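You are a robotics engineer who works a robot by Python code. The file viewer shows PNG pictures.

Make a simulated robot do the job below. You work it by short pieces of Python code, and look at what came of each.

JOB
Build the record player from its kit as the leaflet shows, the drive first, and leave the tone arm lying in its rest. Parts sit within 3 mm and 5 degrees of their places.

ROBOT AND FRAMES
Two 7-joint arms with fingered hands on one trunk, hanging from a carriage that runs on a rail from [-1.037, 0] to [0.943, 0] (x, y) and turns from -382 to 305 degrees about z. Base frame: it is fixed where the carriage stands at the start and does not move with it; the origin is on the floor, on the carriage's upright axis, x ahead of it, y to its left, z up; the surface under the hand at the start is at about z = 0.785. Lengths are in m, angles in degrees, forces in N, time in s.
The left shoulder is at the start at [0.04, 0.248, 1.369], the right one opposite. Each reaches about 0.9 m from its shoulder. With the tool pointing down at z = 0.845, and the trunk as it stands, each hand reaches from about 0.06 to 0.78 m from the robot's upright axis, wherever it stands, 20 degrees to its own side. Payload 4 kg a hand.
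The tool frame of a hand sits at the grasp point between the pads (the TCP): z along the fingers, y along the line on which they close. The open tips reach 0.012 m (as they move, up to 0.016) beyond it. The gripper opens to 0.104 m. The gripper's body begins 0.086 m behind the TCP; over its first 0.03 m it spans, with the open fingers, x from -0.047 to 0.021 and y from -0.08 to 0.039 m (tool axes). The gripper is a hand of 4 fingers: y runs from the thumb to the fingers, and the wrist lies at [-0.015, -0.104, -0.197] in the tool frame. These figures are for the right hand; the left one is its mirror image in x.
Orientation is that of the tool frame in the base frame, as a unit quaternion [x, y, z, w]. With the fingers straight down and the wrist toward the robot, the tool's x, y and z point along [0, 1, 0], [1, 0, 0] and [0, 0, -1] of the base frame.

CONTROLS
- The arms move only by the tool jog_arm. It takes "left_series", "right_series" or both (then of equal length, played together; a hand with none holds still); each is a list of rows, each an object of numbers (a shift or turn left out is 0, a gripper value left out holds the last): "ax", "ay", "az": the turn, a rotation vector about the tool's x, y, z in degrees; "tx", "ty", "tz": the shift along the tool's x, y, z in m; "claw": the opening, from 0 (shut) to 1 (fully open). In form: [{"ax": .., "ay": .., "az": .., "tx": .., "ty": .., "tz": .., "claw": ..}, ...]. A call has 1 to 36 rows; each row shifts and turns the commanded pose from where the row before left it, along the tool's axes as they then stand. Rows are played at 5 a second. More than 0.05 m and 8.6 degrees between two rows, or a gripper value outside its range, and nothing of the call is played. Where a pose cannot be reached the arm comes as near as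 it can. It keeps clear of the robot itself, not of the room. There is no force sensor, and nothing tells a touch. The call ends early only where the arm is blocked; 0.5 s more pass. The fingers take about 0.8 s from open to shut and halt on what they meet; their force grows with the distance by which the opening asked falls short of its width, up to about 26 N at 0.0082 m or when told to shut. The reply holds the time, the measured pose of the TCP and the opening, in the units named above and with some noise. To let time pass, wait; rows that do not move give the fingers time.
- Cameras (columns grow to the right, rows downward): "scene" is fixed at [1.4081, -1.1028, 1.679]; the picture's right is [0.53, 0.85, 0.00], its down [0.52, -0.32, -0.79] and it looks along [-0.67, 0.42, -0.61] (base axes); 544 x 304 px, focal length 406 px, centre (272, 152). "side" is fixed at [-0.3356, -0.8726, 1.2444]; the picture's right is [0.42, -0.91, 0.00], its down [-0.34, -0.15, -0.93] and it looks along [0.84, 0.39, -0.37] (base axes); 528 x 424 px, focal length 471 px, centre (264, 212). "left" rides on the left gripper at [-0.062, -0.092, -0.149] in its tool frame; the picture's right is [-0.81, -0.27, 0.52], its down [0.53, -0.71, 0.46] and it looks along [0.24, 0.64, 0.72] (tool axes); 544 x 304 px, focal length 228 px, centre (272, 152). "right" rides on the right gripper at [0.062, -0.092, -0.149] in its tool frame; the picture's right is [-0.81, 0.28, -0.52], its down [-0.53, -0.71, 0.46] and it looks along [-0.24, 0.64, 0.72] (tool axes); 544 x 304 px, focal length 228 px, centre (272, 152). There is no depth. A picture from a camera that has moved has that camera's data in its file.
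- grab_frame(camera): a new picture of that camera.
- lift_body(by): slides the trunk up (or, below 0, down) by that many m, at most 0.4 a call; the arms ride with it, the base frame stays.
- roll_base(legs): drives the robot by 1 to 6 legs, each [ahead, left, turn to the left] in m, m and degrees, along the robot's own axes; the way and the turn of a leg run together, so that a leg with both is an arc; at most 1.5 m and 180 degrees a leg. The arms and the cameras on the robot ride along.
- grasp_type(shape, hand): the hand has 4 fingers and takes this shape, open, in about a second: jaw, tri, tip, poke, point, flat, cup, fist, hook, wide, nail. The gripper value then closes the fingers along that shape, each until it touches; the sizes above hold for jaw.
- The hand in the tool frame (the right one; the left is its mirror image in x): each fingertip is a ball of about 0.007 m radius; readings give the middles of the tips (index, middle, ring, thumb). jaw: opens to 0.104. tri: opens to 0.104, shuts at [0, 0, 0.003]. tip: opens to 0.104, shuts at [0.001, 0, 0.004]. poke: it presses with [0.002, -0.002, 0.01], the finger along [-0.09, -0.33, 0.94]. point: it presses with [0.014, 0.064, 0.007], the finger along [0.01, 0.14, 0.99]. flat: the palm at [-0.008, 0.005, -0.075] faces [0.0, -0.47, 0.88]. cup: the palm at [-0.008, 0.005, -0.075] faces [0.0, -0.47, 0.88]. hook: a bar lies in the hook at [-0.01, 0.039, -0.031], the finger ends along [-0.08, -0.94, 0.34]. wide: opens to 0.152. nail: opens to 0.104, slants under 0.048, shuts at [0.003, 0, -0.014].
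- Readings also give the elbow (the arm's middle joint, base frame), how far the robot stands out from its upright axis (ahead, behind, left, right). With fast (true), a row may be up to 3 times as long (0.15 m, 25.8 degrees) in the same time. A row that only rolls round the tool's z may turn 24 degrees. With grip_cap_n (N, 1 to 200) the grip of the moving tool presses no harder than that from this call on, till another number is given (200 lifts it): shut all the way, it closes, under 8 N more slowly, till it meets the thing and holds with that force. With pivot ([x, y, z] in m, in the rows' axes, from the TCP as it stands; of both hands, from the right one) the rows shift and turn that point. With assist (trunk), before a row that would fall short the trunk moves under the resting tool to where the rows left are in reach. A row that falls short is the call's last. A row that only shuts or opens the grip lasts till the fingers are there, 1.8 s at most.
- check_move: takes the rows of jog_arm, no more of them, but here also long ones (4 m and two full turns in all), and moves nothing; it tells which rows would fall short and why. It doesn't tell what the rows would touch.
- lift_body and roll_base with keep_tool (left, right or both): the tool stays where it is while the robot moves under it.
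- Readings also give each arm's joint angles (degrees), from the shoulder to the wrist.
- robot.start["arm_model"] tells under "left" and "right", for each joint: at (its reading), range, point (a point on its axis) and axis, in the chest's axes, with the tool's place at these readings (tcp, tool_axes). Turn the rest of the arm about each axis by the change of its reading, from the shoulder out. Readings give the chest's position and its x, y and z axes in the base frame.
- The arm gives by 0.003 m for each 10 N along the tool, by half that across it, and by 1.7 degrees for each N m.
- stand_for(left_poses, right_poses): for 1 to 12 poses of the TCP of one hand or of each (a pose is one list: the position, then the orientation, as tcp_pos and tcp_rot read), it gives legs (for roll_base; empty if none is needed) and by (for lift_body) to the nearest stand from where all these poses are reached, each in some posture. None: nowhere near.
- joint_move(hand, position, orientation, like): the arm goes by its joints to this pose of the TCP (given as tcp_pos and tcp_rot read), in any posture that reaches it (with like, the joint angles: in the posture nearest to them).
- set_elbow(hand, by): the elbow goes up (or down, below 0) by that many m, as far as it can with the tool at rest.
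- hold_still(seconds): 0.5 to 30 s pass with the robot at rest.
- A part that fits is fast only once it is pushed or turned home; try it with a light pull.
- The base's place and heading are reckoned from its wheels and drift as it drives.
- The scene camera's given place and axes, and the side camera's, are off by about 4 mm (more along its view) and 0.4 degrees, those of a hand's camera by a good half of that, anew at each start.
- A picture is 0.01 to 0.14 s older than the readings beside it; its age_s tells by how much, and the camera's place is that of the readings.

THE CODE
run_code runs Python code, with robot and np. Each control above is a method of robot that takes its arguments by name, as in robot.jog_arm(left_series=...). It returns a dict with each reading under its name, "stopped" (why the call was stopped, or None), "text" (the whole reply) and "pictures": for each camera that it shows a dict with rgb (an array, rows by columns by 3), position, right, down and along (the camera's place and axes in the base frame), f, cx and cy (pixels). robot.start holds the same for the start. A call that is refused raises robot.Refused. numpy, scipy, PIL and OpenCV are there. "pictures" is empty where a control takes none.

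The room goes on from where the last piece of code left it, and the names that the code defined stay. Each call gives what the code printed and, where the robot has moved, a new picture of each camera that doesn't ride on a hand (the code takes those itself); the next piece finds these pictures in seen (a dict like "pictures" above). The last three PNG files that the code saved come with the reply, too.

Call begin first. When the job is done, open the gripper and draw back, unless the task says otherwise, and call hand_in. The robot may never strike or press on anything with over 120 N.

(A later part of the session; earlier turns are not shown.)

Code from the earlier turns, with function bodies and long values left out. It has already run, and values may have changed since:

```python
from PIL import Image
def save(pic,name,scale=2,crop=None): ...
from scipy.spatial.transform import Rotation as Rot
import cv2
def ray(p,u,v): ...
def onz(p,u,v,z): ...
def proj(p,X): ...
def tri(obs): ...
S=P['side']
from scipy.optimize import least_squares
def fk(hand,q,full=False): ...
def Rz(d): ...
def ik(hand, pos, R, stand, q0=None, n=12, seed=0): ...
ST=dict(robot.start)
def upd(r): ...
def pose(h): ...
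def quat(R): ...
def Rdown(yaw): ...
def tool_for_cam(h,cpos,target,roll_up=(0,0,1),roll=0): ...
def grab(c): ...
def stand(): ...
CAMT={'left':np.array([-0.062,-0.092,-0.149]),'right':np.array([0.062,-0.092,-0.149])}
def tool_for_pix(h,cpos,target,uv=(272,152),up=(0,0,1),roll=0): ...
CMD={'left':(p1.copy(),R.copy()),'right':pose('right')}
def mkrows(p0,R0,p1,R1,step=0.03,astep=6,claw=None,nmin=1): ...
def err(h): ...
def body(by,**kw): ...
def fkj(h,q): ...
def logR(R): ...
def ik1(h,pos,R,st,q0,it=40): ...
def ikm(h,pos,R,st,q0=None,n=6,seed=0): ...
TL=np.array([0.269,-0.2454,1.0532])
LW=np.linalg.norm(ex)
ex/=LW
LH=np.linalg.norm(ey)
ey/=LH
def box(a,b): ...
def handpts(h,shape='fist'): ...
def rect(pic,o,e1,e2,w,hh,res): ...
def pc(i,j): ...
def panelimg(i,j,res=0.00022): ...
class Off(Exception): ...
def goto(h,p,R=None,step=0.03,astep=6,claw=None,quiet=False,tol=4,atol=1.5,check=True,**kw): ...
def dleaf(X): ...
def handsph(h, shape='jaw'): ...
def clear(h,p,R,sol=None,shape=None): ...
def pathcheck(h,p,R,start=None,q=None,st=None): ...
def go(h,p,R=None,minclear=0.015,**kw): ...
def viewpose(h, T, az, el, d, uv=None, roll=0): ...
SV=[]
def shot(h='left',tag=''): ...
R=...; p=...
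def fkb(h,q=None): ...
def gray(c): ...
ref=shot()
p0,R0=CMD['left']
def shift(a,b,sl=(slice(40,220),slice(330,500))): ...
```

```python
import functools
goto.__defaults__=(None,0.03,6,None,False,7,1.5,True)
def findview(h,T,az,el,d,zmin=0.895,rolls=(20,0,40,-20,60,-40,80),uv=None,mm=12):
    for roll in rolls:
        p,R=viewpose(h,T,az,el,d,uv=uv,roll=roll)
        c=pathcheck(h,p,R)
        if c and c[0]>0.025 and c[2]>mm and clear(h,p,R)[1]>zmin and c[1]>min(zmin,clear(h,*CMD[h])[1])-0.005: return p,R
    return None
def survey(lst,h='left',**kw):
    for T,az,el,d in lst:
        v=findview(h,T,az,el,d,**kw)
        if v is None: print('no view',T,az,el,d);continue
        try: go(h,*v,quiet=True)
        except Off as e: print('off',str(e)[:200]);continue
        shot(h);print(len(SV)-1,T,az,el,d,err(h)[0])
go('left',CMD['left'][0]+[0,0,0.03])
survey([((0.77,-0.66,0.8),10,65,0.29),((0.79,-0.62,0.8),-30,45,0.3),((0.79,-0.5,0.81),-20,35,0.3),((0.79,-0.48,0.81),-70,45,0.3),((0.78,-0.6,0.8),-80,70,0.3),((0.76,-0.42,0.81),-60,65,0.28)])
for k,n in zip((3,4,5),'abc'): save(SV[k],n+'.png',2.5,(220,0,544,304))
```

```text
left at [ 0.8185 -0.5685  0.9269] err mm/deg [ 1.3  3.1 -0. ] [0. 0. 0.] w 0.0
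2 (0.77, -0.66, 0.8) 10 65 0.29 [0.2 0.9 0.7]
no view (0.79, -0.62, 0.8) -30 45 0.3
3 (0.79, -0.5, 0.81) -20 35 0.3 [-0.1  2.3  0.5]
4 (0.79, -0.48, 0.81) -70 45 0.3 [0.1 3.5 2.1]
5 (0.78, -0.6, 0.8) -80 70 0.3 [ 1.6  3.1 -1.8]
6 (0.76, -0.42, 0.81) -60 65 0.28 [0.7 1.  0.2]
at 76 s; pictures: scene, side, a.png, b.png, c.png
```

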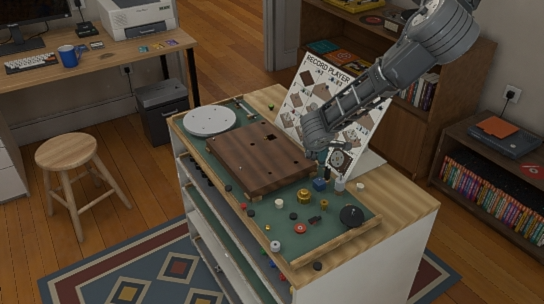

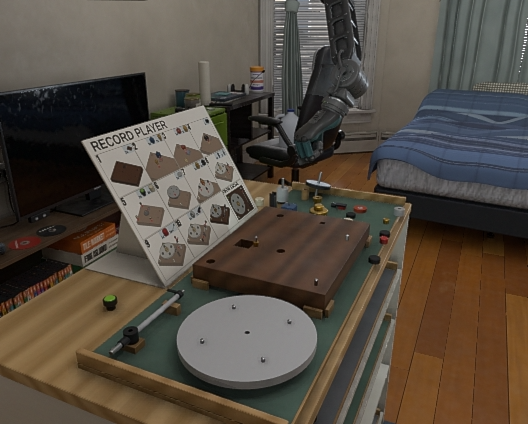

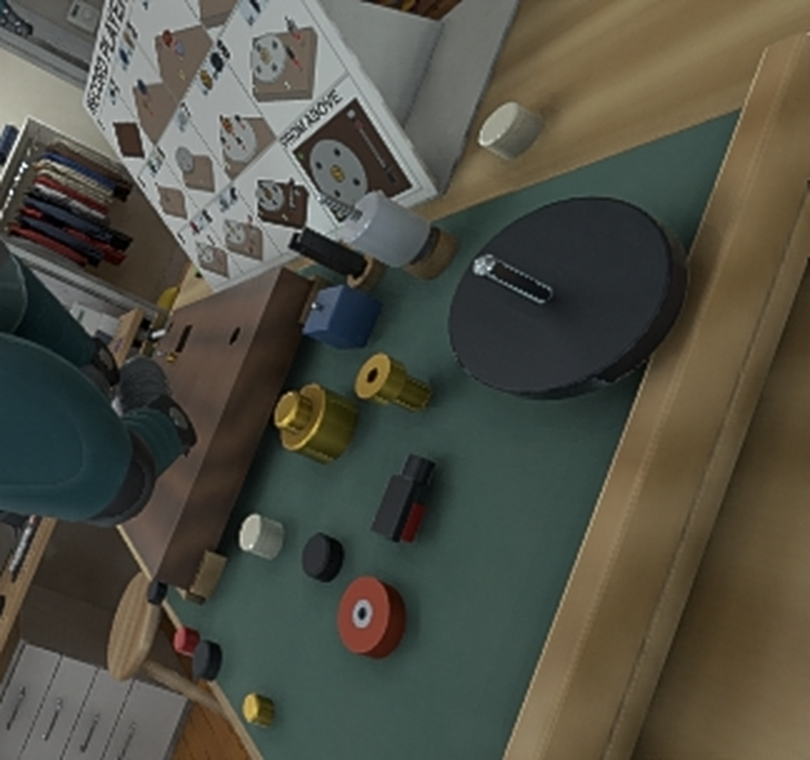

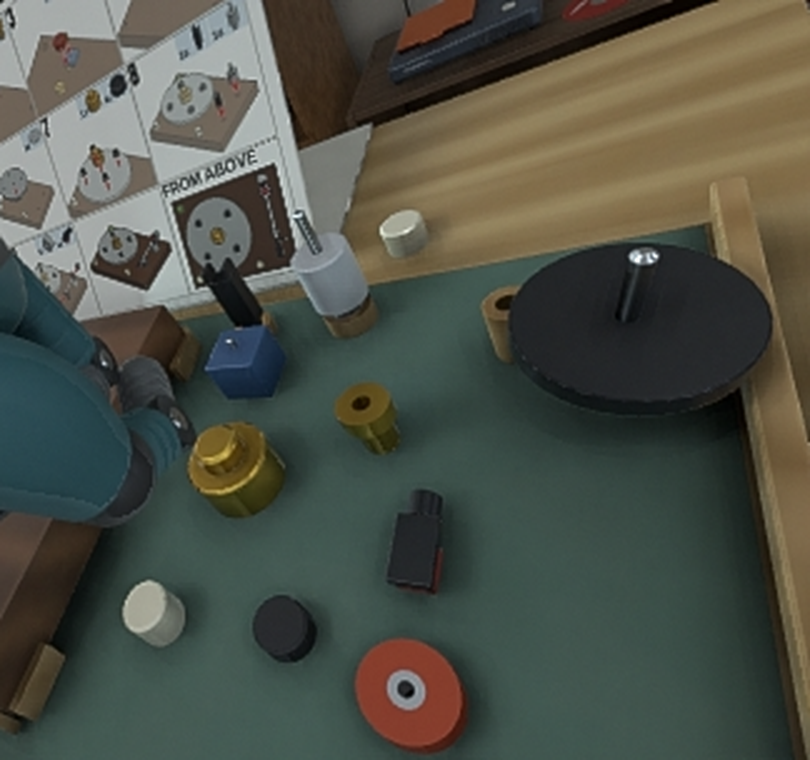

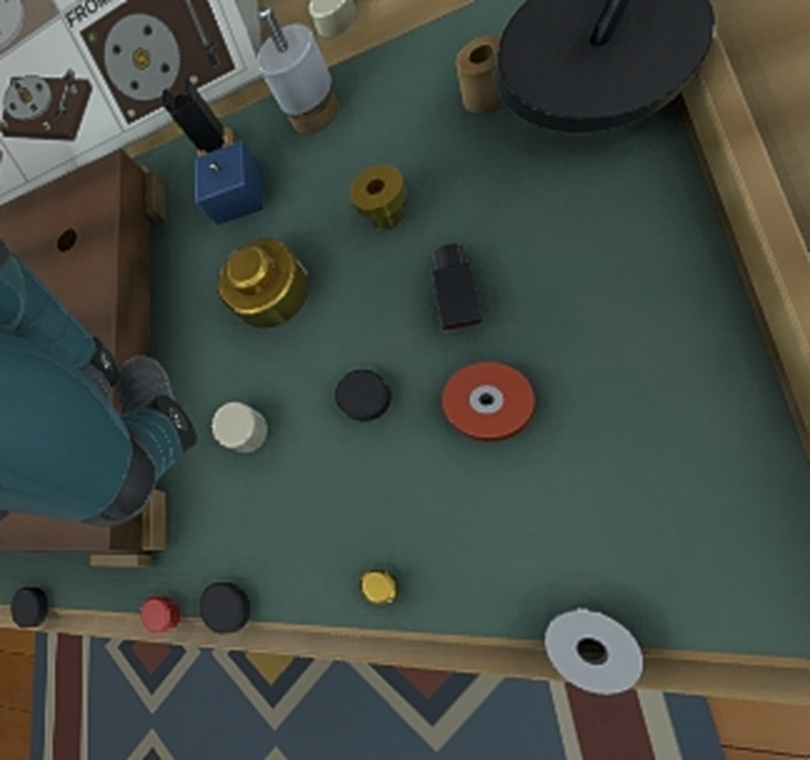

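```python
go('left',CMD['left'][0]+[0,-0.04,0.05],quiet=True)
n0=len(SV)
survey([((0.55,-0.58,0.84),-60,65,0.29),((0.45,-0.55,0.84),-30,65,0.29),((0.56,-0.62,0.84),0,70,0.28),((0.40,-0.62,0.84),20,65,0.29),((0.38,-0.5,0.84),20,55,0.27),((0.18,-0.6,0.82),30,60,0.3),((0.17,-0.45,0.81),30,55,0.28),((0.17,-0.45,0.81),70,65,0.28),((0.2,-0.6,0.82),80,60,0.3),((0.42,-0.62,0.84),90,65,0.3),((0.55,-0.62,0.84),110,65,0.3)],zmin=0.89)
def sheet(ids,name,scale=2,crop=(220,0,544,304),cols=3):
    ims=[np.asarray((SV[i] if isinstance(i,int) else i)['rgb'])[crop[1]:crop[3],crop[0]:crop[2]] for i in ids]
    while len(ims)%cols: ims.append(ims[0]*0)
    save(np.vstack([np.hstack(ims[k:k+cols]) for k in range(0,len(ims),cols)]),name,scale)
ids=list(range(n0,len(SV)))
sheet(ids[:4],'a.png',cols=2);sheet(ids[4:8],'b.png',cols=2);sheet(ids[8:],'c.png',cols=2)
```

```text
7 (0.55, -0.58, 0.84) -60 65 0.29 [0.2 3.9 0. ]
8 (0.45, -0.55, 0.84) -30 65 0.29 [-1.1  1.4  0.1]
9 (0.56, -0.62, 0.84) 0 70 0.28 [-0.3  2.   0.8]
10 (0.4, -0.62, 0.84) 20 65 0.29 [-0.5  2.   0.4]
11 (0.38, -0.5, 0.84) 20 55 0.27 [ 0.6 -1.9  3.1]
no view (0.18, -0.6, 0.82) 30 60 0.3
no view (0.17, -0.45, 0.81) 30 55 0.28
no view (0.17, -0.45, 0.81) 70 65 0.28
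no view (0.2, -0.6, 0.82) 80 60 0.3
12 (0.42, -0.62, 0.84) 90 65 0.3 [-0.   2.6  0.2]
13 (0.55, -0.62, 0.84) 110 65 0.3 [-1.2  3.8 -0.1]
Traceback (most recent call last):
  File "code17", line 10, in <module>
    sheet(ids[:4],'a.png',cols=2);sheet(ids[4:8],'b.png',cols=2);sheet(ids[8:],'c.png',cols=2)
                                                                 ~~~~~^^^^^^^^^^^^^^^^^^^^^^^^
  File "code17", line 8, in sheet
    save(np.vstack([np.hstack(ims[k:k+cols]) for k in range(0,len(ims),cols)]),name,scale)
         ~~~~~~~~~^^^^^^^^^^^^^^^^^^^^^^^^^^^^^^^^^^^^^^^^^^^^^^^^^^^^^^^^^^^^
ValueError: need at least one array to concatenate
at 94 s; pictures: scene, side, a.png, b.png
```

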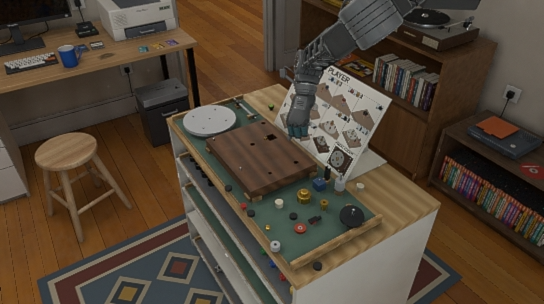

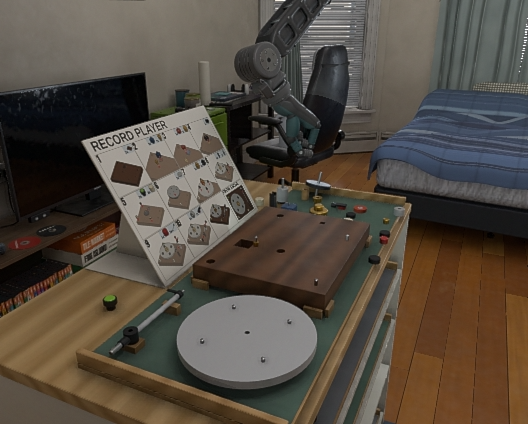

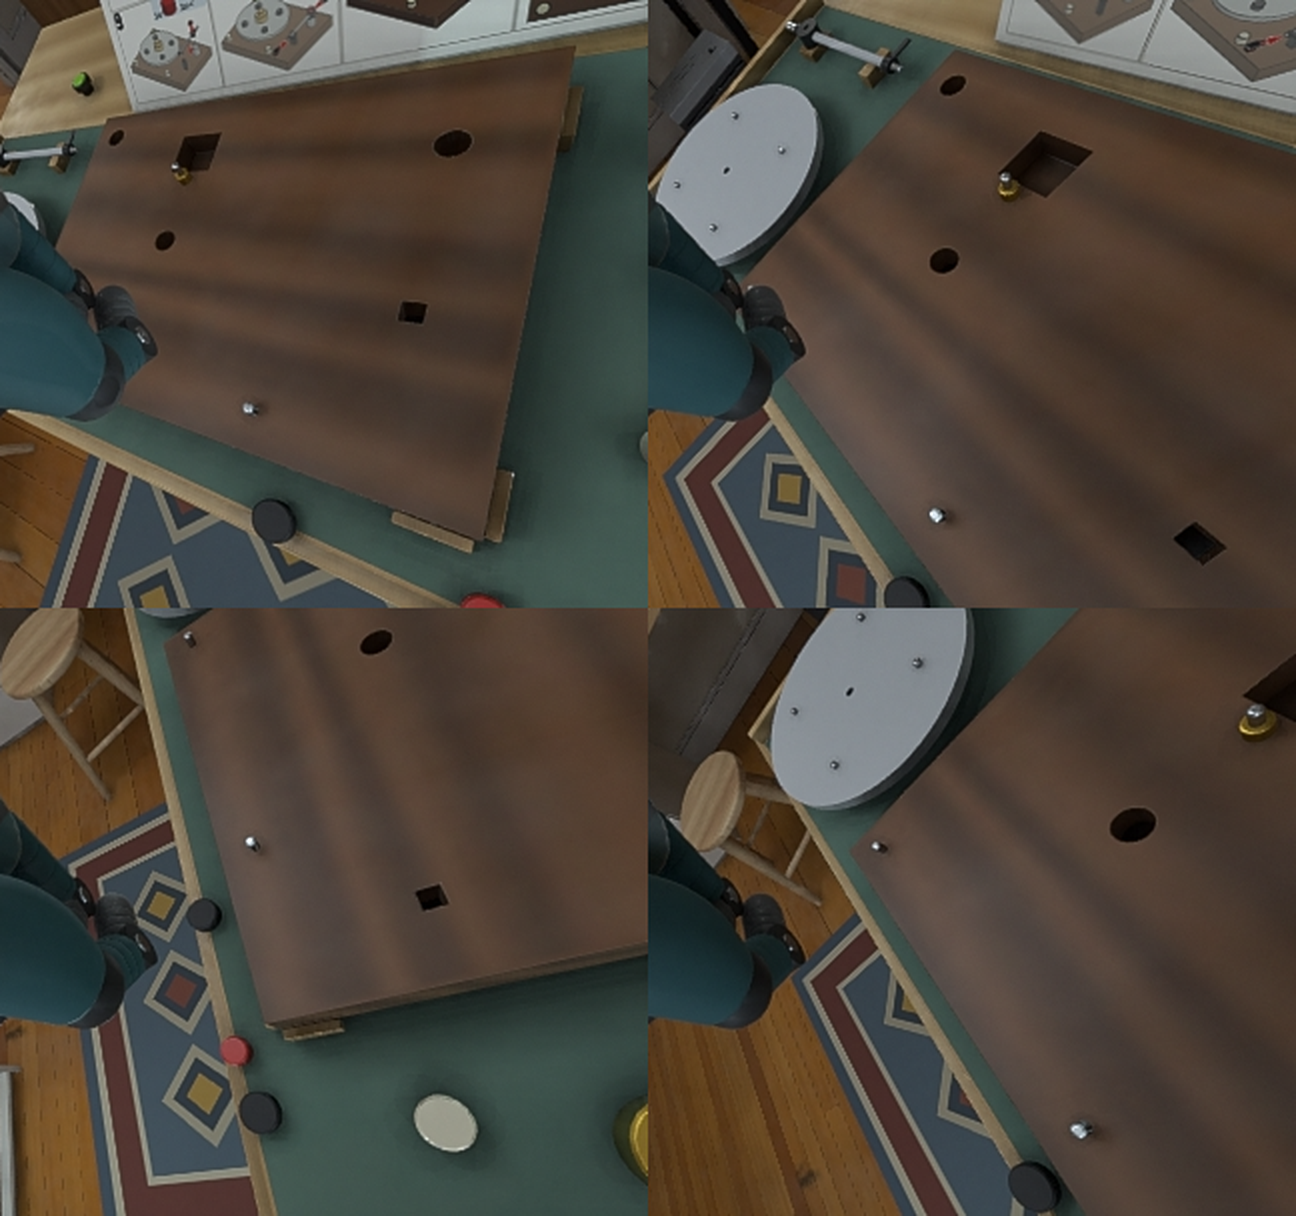

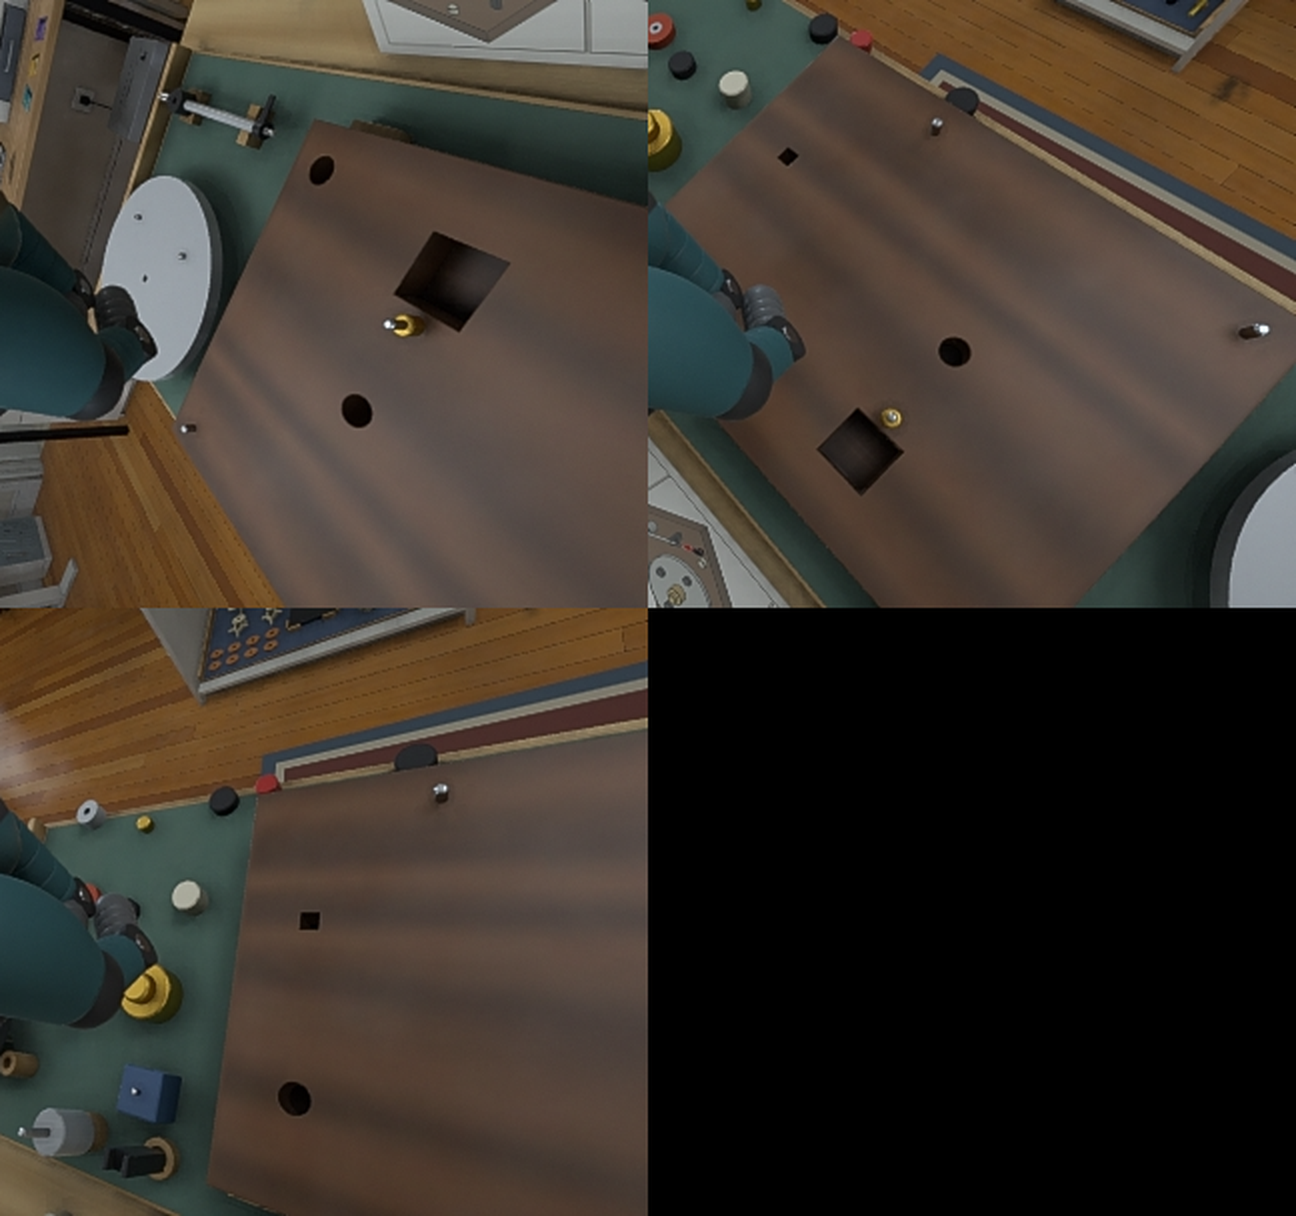

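```python
def F(i,u,v): return (SV[i],u/2.5,v/2.5)
def Cc(i,u,v): return (SV[i],220+u/2.5,v/2.5)
def Sh(i,u,v): return (SV[i],220+(u%648)/2,(v%608)/2)
pts={
'knobA':[F(0,826,261),Cc(5,236,426),Cc(4,150,606),F(1,679,311)],
'knobB':[Cc(4,402,224),Cc(3,497,131),F(1,1350,185)],
'weight':[F(0,969,208),Cc(5,246,265),Cc(4,216,443),F(1,793,260)],
'bearing':[F(0,1081,306),Cc(5,375,186),Cc(4,361,403),F(1,877,364)],
'motor':[F(0,1123,107),Cc(5,213,166),Cc(4,230,342),F(1,931,161)],
'post':[F(0,1342,65),Cc(5,266,14),Cc(4,299,215),F(1,1076,122)],
'sub':[F(0,1307,502),Cc(4,645,257),F(1,1011,594),Cc(3,484,266)],
'idler':[F(0,874,442),Cc(5,487,399),Cc(4,405,689),Cc(3,362,613)],
'padA':[F(0,872,352),Cc(5,362,393),Cc(4,283,624)],
'pulley':[F(0,735,397),Cc(5,378,586),Cc(3,253,709)],
'cw':[F(0,721,511),Cc(5,592,651),F(1,553,564)],
'padB':[F(0,705,305),Cc(5,223,606),Sh(9,259,1112)],
'cap':[F(0,692,265),Cc(5,158,613),Sh(9,234,1051)],
'padC':[F(0,676,166),Cc(5,27,606),Sh(9,203,914),Sh(7,273,521)],
'stand':[F(0,1307,373),F(1,1072,447),Cc(5,481,54)],
'posthole':[Cc(5,67,240),F(1,835,33),Sh(7,453,143),Sh(13,294,1098)],
'resthole':[F(0,819,86),Sh(7,412,312),Sh(8,1199,543),Sh(9,431,897),Sh(13,310,920)],
'bearhole':[Sh(7,165,240),Sh(8,944,260),Sh(9,376,642),Sh(10,1133,825),Sh(11,357,410),Sh(12,955,351)],
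'lamphole':[Sh(7,116,137),Sh(8,953,85),Sh(11,321,170)],
'pinB':[F(0,698,74),Sh(7,249,408),Sh(8,936,515),Sh(9,250,843),Sh(10,1080,1130),Sh(12,937,122)],
'pinA':[Sh(9,188,638),Sh(10,876,846),Sh(11,185,428),Sh(12,1263,329)],
'idlerpin':[Sh(8,1005,178),Sh(10,1256,712),Sh(11,389,324),Sh(12,893,417)],
'cFR':[F(0,701,212),Sh(7,484,540),Sh(9,266,1024),Sh(12,838,37)],
'cBR':[Sh(7,576,46),Cc(5,122,152),Sh(13,207,1182)],
'cBL':[Sh(7,108,118),Sh(8,953,52),Sh(11,313,121)],
'cFL':[Sh(9,164,647),Sh(10,849,850),Sh(11,174,425)],
'mp1':[Sh(8,1043,131),Sh(11,435,231),Sh(12,861,494)],
'mp2':[Sh(8,1092,152),Sh(11,511,263),Sh(12,817,450)],
'mp3':[Sh(8,1048,197),Sh(11,459,331),Sh(12,858,407)],
'mp4':[Sh(11,394,292),Sh(12,904,452)],
'platter':[Sh(8,726,170),Sh(10,850,691),Sh(11,145,278),(S,247.3,332.3)],
}
X0={}
for k,o in pts.items():
    X,e=tri(o);X0[k]=X;print(k,X,np.abs(e).max())
```

```text
knobA [ 0.6775 -0.6225  0.8102] 1.6
knobB [ 0.7486 -0.363   0.8027] 4.2
weight [ 0.6962 -0.5429  0.8302] 1.2
bearing [ 0.7627 -0.5187  0.8265] 1.0
motor [ 0.6799 -0.4727  0.8311] 0.9
post [ 0.7317 -0.4338  0.8747] 1.5
sub [ 0.8588 -0.4937  0.8609] 1.9
idler [ 0.7902 -0.6247  0.8027] 1.9
padA [ 0.7399 -0.6129  0.8014] 1.4
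pulley [ 0.7372 -0.7019  0.8014] 1.5
cw [ 0.807  -0.7205  0.8113] 2.4
padB [ 0.6619 -0.7135  0.8006] 1.2
cap [ 0.6247 -0.7188  0.8015] 1.2
padC [ 0.5297 -0.7183  0.8032] 1.5
stand [ 0.8143 -0.4667  0.825 ] 1.7
posthole [ 0.5776 -0.4929  0.8405] 2.6
resthole [ 0.5767 -0.5924  0.8411] 3.1
bearhole [ 0.415  -0.562   0.8414] 2.4
lamphole [ 0.3224 -0.4605  0.8401] 0.7
pinB [ 0.515  -0.6638  0.8514] 2.1
pinA [ 0.3215 -0.6649  0.8485] 3.2
idlerpin [ 0.4149 -0.5103  0.8597] 2.1
cFR [ 0.6196 -0.6858  0.8418] 3.1
cBR [ 0.6196 -0.4398  0.8388] 3.5
cBL [ 0.3005 -0.4372  0.8397] 1.3
cFL [ 0.2916 -0.689   0.8306] 0.3
mp1 [ 0.3993 -0.4695  0.8412] 2.3
mp2 [ 0.4309 -0.4694  0.8402] 2.7
mp3 [ 0.4314 -0.5022  0.8413] 2.1
mp4 [ 0.3967 -0.5029  0.8365] 2.4
platter [ 0.1709 -0.6109  0.8301] 1.5
at 94 s; pictures: none, as the robot has not moved
```

```python
from scipy.ndimage import map_coordinates
def rv(v): return Rot.from_rotvec(v).as_matrix()
HE={'left':np.zeros(6),'right':np.zeros(6)}   # camera-frame correction: t(3), r(3)
EP=np.zeros(3)  # reckoned->map: dx,dy,dyaw(rad) about the map origin
def rawcam(c):
    if 'raw' not in c:
        R=Rot.from_matrix(np.stack([c['right'],c['down'],c['along']],1)).as_matrix();p=np.array(c['position'])
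        if 'tool' in c: p=(p+c['tool'][0]+c['tool'][1]@CAMT[c['h']])/2
        c['raw']=(p,R);c.setdefault('ep',EP.copy());c.setdefault('d',np.zeros(6))
    return c['raw']
def cam(c,d=None,he=None):
    p,R=rawcam(c);d=c['d'] if d is None else d
    he=(HE[c['h']] if c.get('h') in HE else np.zeros(6)) if he is None else he
    E=Rz(np.degrees(c['ep'][2]));p=E@(p+R@he[:3])+[c['ep'][0],c['ep'][1],0];R=E@R@rv(he[3:])
    return p+d[:3],rv(d[3:])@R
def pr(c,X,cp=None):
    p,R=cp or cam(c);Y=(np.asarray(X,float)-p)@R
    return np.stack([c['cx']+c['f']*Y[...,0]/Y[...,2],c['cy']+c['f']*Y[...,1]/Y[...,2]],-1)
def pic(c):
    p,R=cam(c);return dict(rgb=c['rgb'],position=p,right=R[:,0],down=R[:,1],along=R[:,2],f=c['f'],cx=c['cx'],cy=c['cy'])
ids={id(c):i for i,c in enumerate(SV)};names=list(pts)
obs=[(ids[id(c)],j,u,v) for j,k in enumerate(names) for c,u,v in pts[k] if id(c) in ids and k not in('knobB',)]
nv=len(SV)
def res(x):
    he=x[:6];D=x[6:6+6*nv].reshape(-1,6);X=x[6+6*nv:].reshape(-1,3);cs=[cam(c,D[i],he) for i,c in enumerate(SV)]
    r=[(pr(SV[i],X[j],cs[i])-[u,v])/0.5 for i,j,u,v in obs]
    return np.r_[np.ravel(r),he/([.002]*3+[.005]*3),(D/([.001]*3+[.002]*3)).ravel(),(X-np.array([X0[k] for k in names])).ravel()/0.02]
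x0=np.r_[np.zeros(6+6*nv),np.array([X0[k] for k in names]).ravel()]
s=least_squares(res,x0,loss='soft_l1',x_scale=1e-3,max_nfev=15)
HE['left']=s.x[:6];print('HE',s.x[:3]*1000,np.degrees(s.x[3:6]),'rms px',np.sqrt(np.mean(s.fun[:2*len(obs)]**2))*0.5)
for i,c in enumerate(SV): c['d']=s.x[6+6*i:12+6*i].copy();print(i,np.round(c['d'][:3]*1000,1),np.round(np.degrees(c['d'][3:]),2))
for j,k in enumerate(names): X0[k]=s.x[6+6*nv+3*j:9+6*nv+3*j];print(k,X0[k])
```

```text
HE [-0.9175  1.0274  0.6572] [-0.1314 -0.1419  0.0614] rms px 0.2285772007999464
0 [ 0.2 -0.3 -0.1] [-0.01 -0.02  0.02]
1 [-0.3  0.1 -0.2] [ 0.    0.02 -0.06]
2 [-0. -0.  0.] [-0. -0. -0.]
3 [-0.   0.   0.6] [-0.01  0.03 -0.01]
4 [ 0.3 -0.4 -0.1] [-0.04 -0.01  0.03]
5 [0.1 0.  0.7] [0.05 0.01 0.  ]
6 [-0. -0.  0.] [ 0. -0. -0.]
7 [-0.6  0.1 -0.4] [-0.03  0.02  0.01]
8 [ 0.3  0.2 -0.2] [ 0.03 -0.   -0.  ]
9 [-0.1  0.8  0. ] [0.03 0.06 0.02]
10 [-0.1 -0.3  0.5] [ 0.01 -0.01  0.03]
11 [ 0.1 -0.1 -0.2] [-0.01 -0.02  0.03]
12 [-0.2  0.  -0.3] [ 0.01  0.01 -0.1 ]
13 [ 0.3  0.1 -0.2] [ 0.   -0.01  0.02]
knobA [ 0.6774 -0.6242  0.8106]
knobB [ 0.7486 -0.363   0.8027]
weight [ 0.6955 -0.5447  0.8298]
bearing [ 0.7618 -0.5203  0.8259]
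motor [ 0.6789 -0.4744  0.8304]
post [ 0.7304 -0.4349  0.8735]
sub [ 0.8582 -0.4956  0.8618]
idler [ 0.7897 -0.6265  0.805 ]
padA [ 0.7397 -0.6149  0.8025]
pulley [ 0.7376 -0.7027  0.8047]
cw [ 0.8068 -0.7216  0.8121]
padB [ 0.6628 -0.7141  0.8031]
cap [ 0.626  -0.7194  0.8047]
padC [ 0.5288 -0.72    0.8033]
stand [ 0.8137 -0.4682  0.8246]
posthole [ 0.5767 -0.4934  0.8402]
resthole [ 0.5766 -0.5933  0.8401]
bearhole [ 0.4138 -0.563   0.8401]
lamphole [ 0.3216 -0.4629  0.8399]
pinB [ 0.514  -0.6652  0.8494]
pinA [ 0.3206 -0.666   0.8478]
idlerpin [ 0.414  -0.5109  0.8584]
cFR [ 0.6189 -0.6872  0.8392]
cBR [ 0.6183 -0.4396  0.8391]
cBL [ 0.2987 -0.4394  0.8388]
cFL [ 0.2926 -0.6903  0.8325]
mp1 [ 0.3984 -0.4697  0.8401]
mp2 [ 0.4302 -0.4696  0.8386]
mp3 [ 0.4307 -0.5026  0.8402]
mp4 [ 0.3971 -0.5023  0.8397]
platter [ 0.1691 -0.6128  0.8296]
at 94 s; pictures: none, as the robot has not moved
```

```python
def basis(d):
    u=np.cross(d,[0,1,0]) if abs(d[1])<0.9 else np.cross(d,[0,0,1]);u/=np.linalg.norm(u);return u,np.cross(d,u)
def CY(r,z0,z1,x=0,y=0,n=None,ed='tbs'): return ('cyl',np.array([x,y,z0]),np.array([x,y,z1]),r,n or 24,ed)
def CX(r,a,b,n=16,ed='tbs'): return ('cyl',np.array(a,float),np.array(b,float),r,n,ed)
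def CI(r,z,x=0,y=0,n=20): return ('circ',np.array([x,y,z]),r,n)
def BX(x0,x1,y0,y1,z0,z1,n=6,ed='tbv'): return ('box',np.array([x0,y0,z0]),np.array([x1,y1,z1]),n,ed)
def RC(x0,x1,y0,y1,z,n=5): return ('rect',np.array([[x0,y0,z],[x1,y0,z],[x1,y1,z],[x0,y1,z]]),n)
def seg(a,b,n):
    t=((np.arange(n)+0.75)/(n+0.5))[:,None];return a+(b-a)*t,np.tile((b-a)/np.linalg.norm(b-a),(n,1))
def circ(c,u,v,r,n):
    t=(np.arange(n)*2*np.pi/n+0.1)[:,None];return c+r*(np.cos(t)*u+np.sin(t)*v),-np.sin(t)*u+np.cos(t)*v
class Obj:
    def __init__(s,name,fn,pos,yaw=0,**d):
        s.name=name;s.fn=fn;s.p=dict(x=pos[0],y=pos[1],z=pos[2],rx=0.,ry=0.,rz=np.radians(yaw),**d);s.R0=np.eye(3);s.on=True;s.use=True
    def T(s,p=None):
        p=p or s.p;return np.array([p['x'],p['y'],p['z']]),rv([p['rx'],p['ry'],0])@rv([0,0,p['rz']])@s.R0
    def prims(s,p=None): return s.fn(type('P',(),p or s.p))
    def samples(s,cpos,p=None):
        t,R=s.T(p);cl=R.T@(cpos-t);L=[]
        for q in s.prims(p):
            if q[0]=='cyl':
                _,a,b,r,n,ed=q;d=(b-a)/np.linalg.norm(b-a);u,v=basis(d)
                if 't' in ed:L.append(circ(b,u,v,r,n))
                if 'b' in ed:L.append(circ(a,u,v,r,n))
                if 's' in ed:
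                    w=cl-a;w=w-d*(w@d);D=np.linalg.norm(w);w/=D;k=min(r/D,0.99);e=np.cross(d,w)
                    for sg in(1,-1):
                        o=r*(k*w+sg*np.sqrt(1-k*k)*e);L.append(seg(a+o,b+o,max(3,n//4)))
            elif q[0]=='circ': L.append(circ(q[1],np.array([1.,0,0]),np.array([0,1.,0]),q[2],q[3]))
            elif q[0]=='rect':
                for i in range(4):L.append(seg(q[1][i],q[1][(i+1)%4],q[2]))
            elif q[0]=='box':
                _,a,b,n,ed=q;cs=[(a[0],a[1]),(b[0],a[1]),(b[0],b[1]),(a[0],b[1])]
                for i in range(4):
                    c0,c1=cs[i],cs[(i+1)%4]
                    if 't' in ed:L.append(seg(np.array([*c0,b[2]]),np.array([*c1,b[2]]),n))
                    if 'b' in ed:L.append(seg(np.array([*c0,a[2]]),np.array([*c1,a[2]]),n))
                    if 'v' in ed:L.append(seg(np.array([*c0,a[2]]),np.array([*c0,b[2]]),min(n,5)))
        return np.vstack([l[0] for l in L])@R.T+t,np.vstack([l[1] for l in L])@R.T
    def hits(s,cpos,X,e):
        t,R=s.T();o=R.T@(cpos-t);D=(X-t)@R-o;hit=np.zeros(len(X),bool)
        for q in s.prims():
            if q[0]=='box':
                Dn=np.where(abs(D)<1e-12,1e-12,D);t0=(q[1]+e-o)/Dn;t1=(q[2]-e-o)/Dn
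                lo=np.minimum(t0,t1).max(1);hi=np.maximum(t0,t1).min(1)
            elif q[0]=='cyl':
                _,a,b,r,n,ed=q;L=np.linalg.norm(b-a);d=(b-a)/L;w=o-a;wz=w@d;Dz=D@d;Dz=np.where(abs(Dz)<1e-12,1e-12,Dz)
                wp=w-wz*d;Dp=D-Dz[:,None]*d;A=(Dp**2).sum(1)+1e-18;B=Dp@wp;Cq=wp@wp-(r-e)**2;disc=B*B-A*Cq;sq=np.sqrt(np.maximum(disc,0))
                t0=(e-wz)/Dz;t1=(L-e-wz)/Dz
                lo=np.maximum((-B-sq)/A,np.minimum(t0,t1));hi=np.minimum((-B+sq)/A,np.maximum(t0,t1));hi=np.where(disc>0,hi,-9)
            else: continue
            hit|=(hi>lo)&(lo<1)&(hi>0)
        return hit
O={}
def add(*a,**k): o=Obj(*a,**k);O[o.name]=o;return o
def sq(x,y,h,z,n=5): return RC(x-h,x+h,y-h,y+h,z,n)
add('plinth',lambda p:[BX(-p.a,p.a,-p.b,p.b,-0.04,0,n=24,ed='t'),CI(p.rb,0,p.bx,p.by),CI(p.rl,0,p.lx,p.ly),CI(p.rp,0,p.px,p.py),sq(p.sx,p.sy,p.sh,0,4),sq(p.mx,p.my,p.mh,0,7),
   CY(p.kr,0,p.kh,p.ax,p.ay,n=10,ed='ts'),CY(p.kr,0,p.kh,p.cx,p.cy,n=10,ed='ts'),CY(p.ir,0,p.ih,p.ix,p.iy,n=14),CY(p.jr,p.ih,p.jh,p.ix,p.iy,n=10,ed='ts')],
   (0.4588,-0.5635,0.8398),a=0.16,b=0.124,rb=0.008,bx=-0.045,by=0.0005,rl=0.008,lx=-0.137,ly=0.1005,rp=0.008,px=0.118,py=0.070,sx=0.118,sy=-0.03,sh=0.006,mx=-0.0447,my=0.0775,mh=0.0163,
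   kr=0.003,kh=0.01,ax=-0.138,ay=-0.102,cx=0.0552,cy=-0.1017,ix=-0.0448,iy=0.0526,ir=0.005,ih=0.01,jr=0.0025,jh=0.02)
ZM=0.792
cylf=lambda p:[CY(p.r,0,p.h)]
def at(k,z=ZM): return (X0[k][0],X0[k][1],z)
add('knobA',cylf,at('knobA'),r=0.011,h=0.018);add('knobB',cylf,at('knobB',0.785),r=0.011,h=0.018)
for k in('padA','padB','padC'): add(k,cylf,at(k),r=0.011,h=0.01)
add('padD',cylf,(*onz(pic(SV[0]),886/2.5,702/2.5,0.795)[:2],0.785),r=0.011,h=0.01)
add('cap',cylf,at('cap'),r=0.008,h=0.012);add('pulley',cylf,at('pulley'),r=0.007,h=0.012)
add('cw',lambda p:[CY(p.r,0,p.h),CI(p.ri,p.h,n=12)],at('cw'),r=0.013,h=0.02,ri=0.004)
add('idler',lambda p:[CY(p.r,0,p.h,n=32),CI(p.ri,p.h,n=14)],at('idler'),r=0.018,h=0.012,ri=0.0065)
add('weight',lambda p:[CY(p.r,0,p.h,n=32),CY(p.r2,p.h,p.h2)],at('weight'),r=0.021,h=0.025,r2=0.011,h2=0.038)
add('bearing',lambda p:[CY(p.r,0,p.h,ed='bs'),CY(p.r2,p.h,p.h2),CI(p.ri,p.h2,n=14)],at('bearing'),r=0.0075,h=0.022,r2=0.012,h2=0.034,ri=0.004)
add('motor',lambda p:[BX(-p.a,p.a,-p.a,p.a,0,p.h),CY(p.r,p.h,p.h2,n=10,ed='ts')],at('motor'),a=0.015,h=0.03,r=0.002,h2=0.039)
add('post',lambda p:[CY(p.r0,0,p.h0,ed=''),CY(p.r,p.h0,p.h),CY(p.r2,p.h,p.h2,n=12,ed='ts')],at('post'),r0=0.0075,h0=0.02,r=0.015,h=0.055,r2=0.003,h2=0.083)
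add('sub',lambda p:[CY(p.r0,0,p.h0,n=12,ed='s'),CY(p.r,p.h0,p.h,n=48),CY(p.r2,p.h,p.h2,n=12,ed='ts')],at('sub'),r0=0.0035,h0=0.03,r=0.04,h=0.04,r2=0.0035,h2=0.07)
add('stand',lambda p:[CY(p.r,0,p.h),CI(p.ri,p.h,n=14)],at('stand'),r=0.01,h=0.032,ri=0.0045)
def polymask(P_,s=2.5):
    m=np.zeros((304,544),np.uint8);cv2.fillPoly(m,[np.round(np.array(P_)/s).astype(np.int32)],1);return cv2.dilate(m,np.ones((7,7),np.uint8))>0
MASK={('left','fist'):polymask([(0,270),(130,310),(360,250),(480,212),(555,228),(665,340),(715,360),(750,435),(700,510),(650,530),(560,520),(520,548),(440,560),(300,700),(265,760),(0,760)])}
def getmask(c):
    if 'mask' in c: return c['mask']
    return MASK.get((c.get('h'),c.get('shape')))
def visible(c,o,cp=None):
    cp=cp or cam(c);X,T=o.samples(cp[0]);uv=pr(c,X,cp);H,W=c['rgb'].shape[:2]
    ok=((X-cp[0])@cp[1][:,2]>0.03)&(uv[:,0]>4)&(uv[:,0]<W-4)&(uv[:,1]>4)&(uv[:,1]<H-4)
    m=getmask(c)
    if m is not None: ok&=~m[np.clip(uv[:,1].astype(int),0,H-1),np.clip(uv[:,0].astype(int),0,W-1)]
    if ok.any():
        for o2 in O.values():
            if o2.on: ok&=~o2.hits(cp[0],X,0.00015 if o2 is o else 0.0003)
    t=pr(c,X+T*1e-4,cp)-uv;t/=np.linalg.norm(t,axis=1)[:,None]+1e-12
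    return ok,uv,t
def overlay(c,objs=None,scale=3,crop=None,meas=None):
    H,W=c['rgb'].shape[:2];crop=[int(x) for x in (crop or (0,0,W,H))]
    im=np.array(Image.fromarray(np.asarray(c['rgb'])).crop(crop).resize((int((crop[2]-crop[0])*scale),int((crop[3]-crop[1])*scale)),Image.BICUBIC))
    for k in (objs if objs is not None else [k for k in O if O[k].on]):
        ok,uv,t=visible(c,O[k])
        for u in (uv[ok]-crop[:2])*scale-0.5: cv2.circle(im,(int(round(u[0])),int(round(u[1]))),1,(0,255,0),-1)
    return im
for k,n in((1,'a'),(4,'b'),(8,'c')): save(overlay(SV[k],crop=(220,0,544,304),scale=3.5),n+'.png',1)
```

```text
at 94 s; pictures: a.png, b.png, c.png
```

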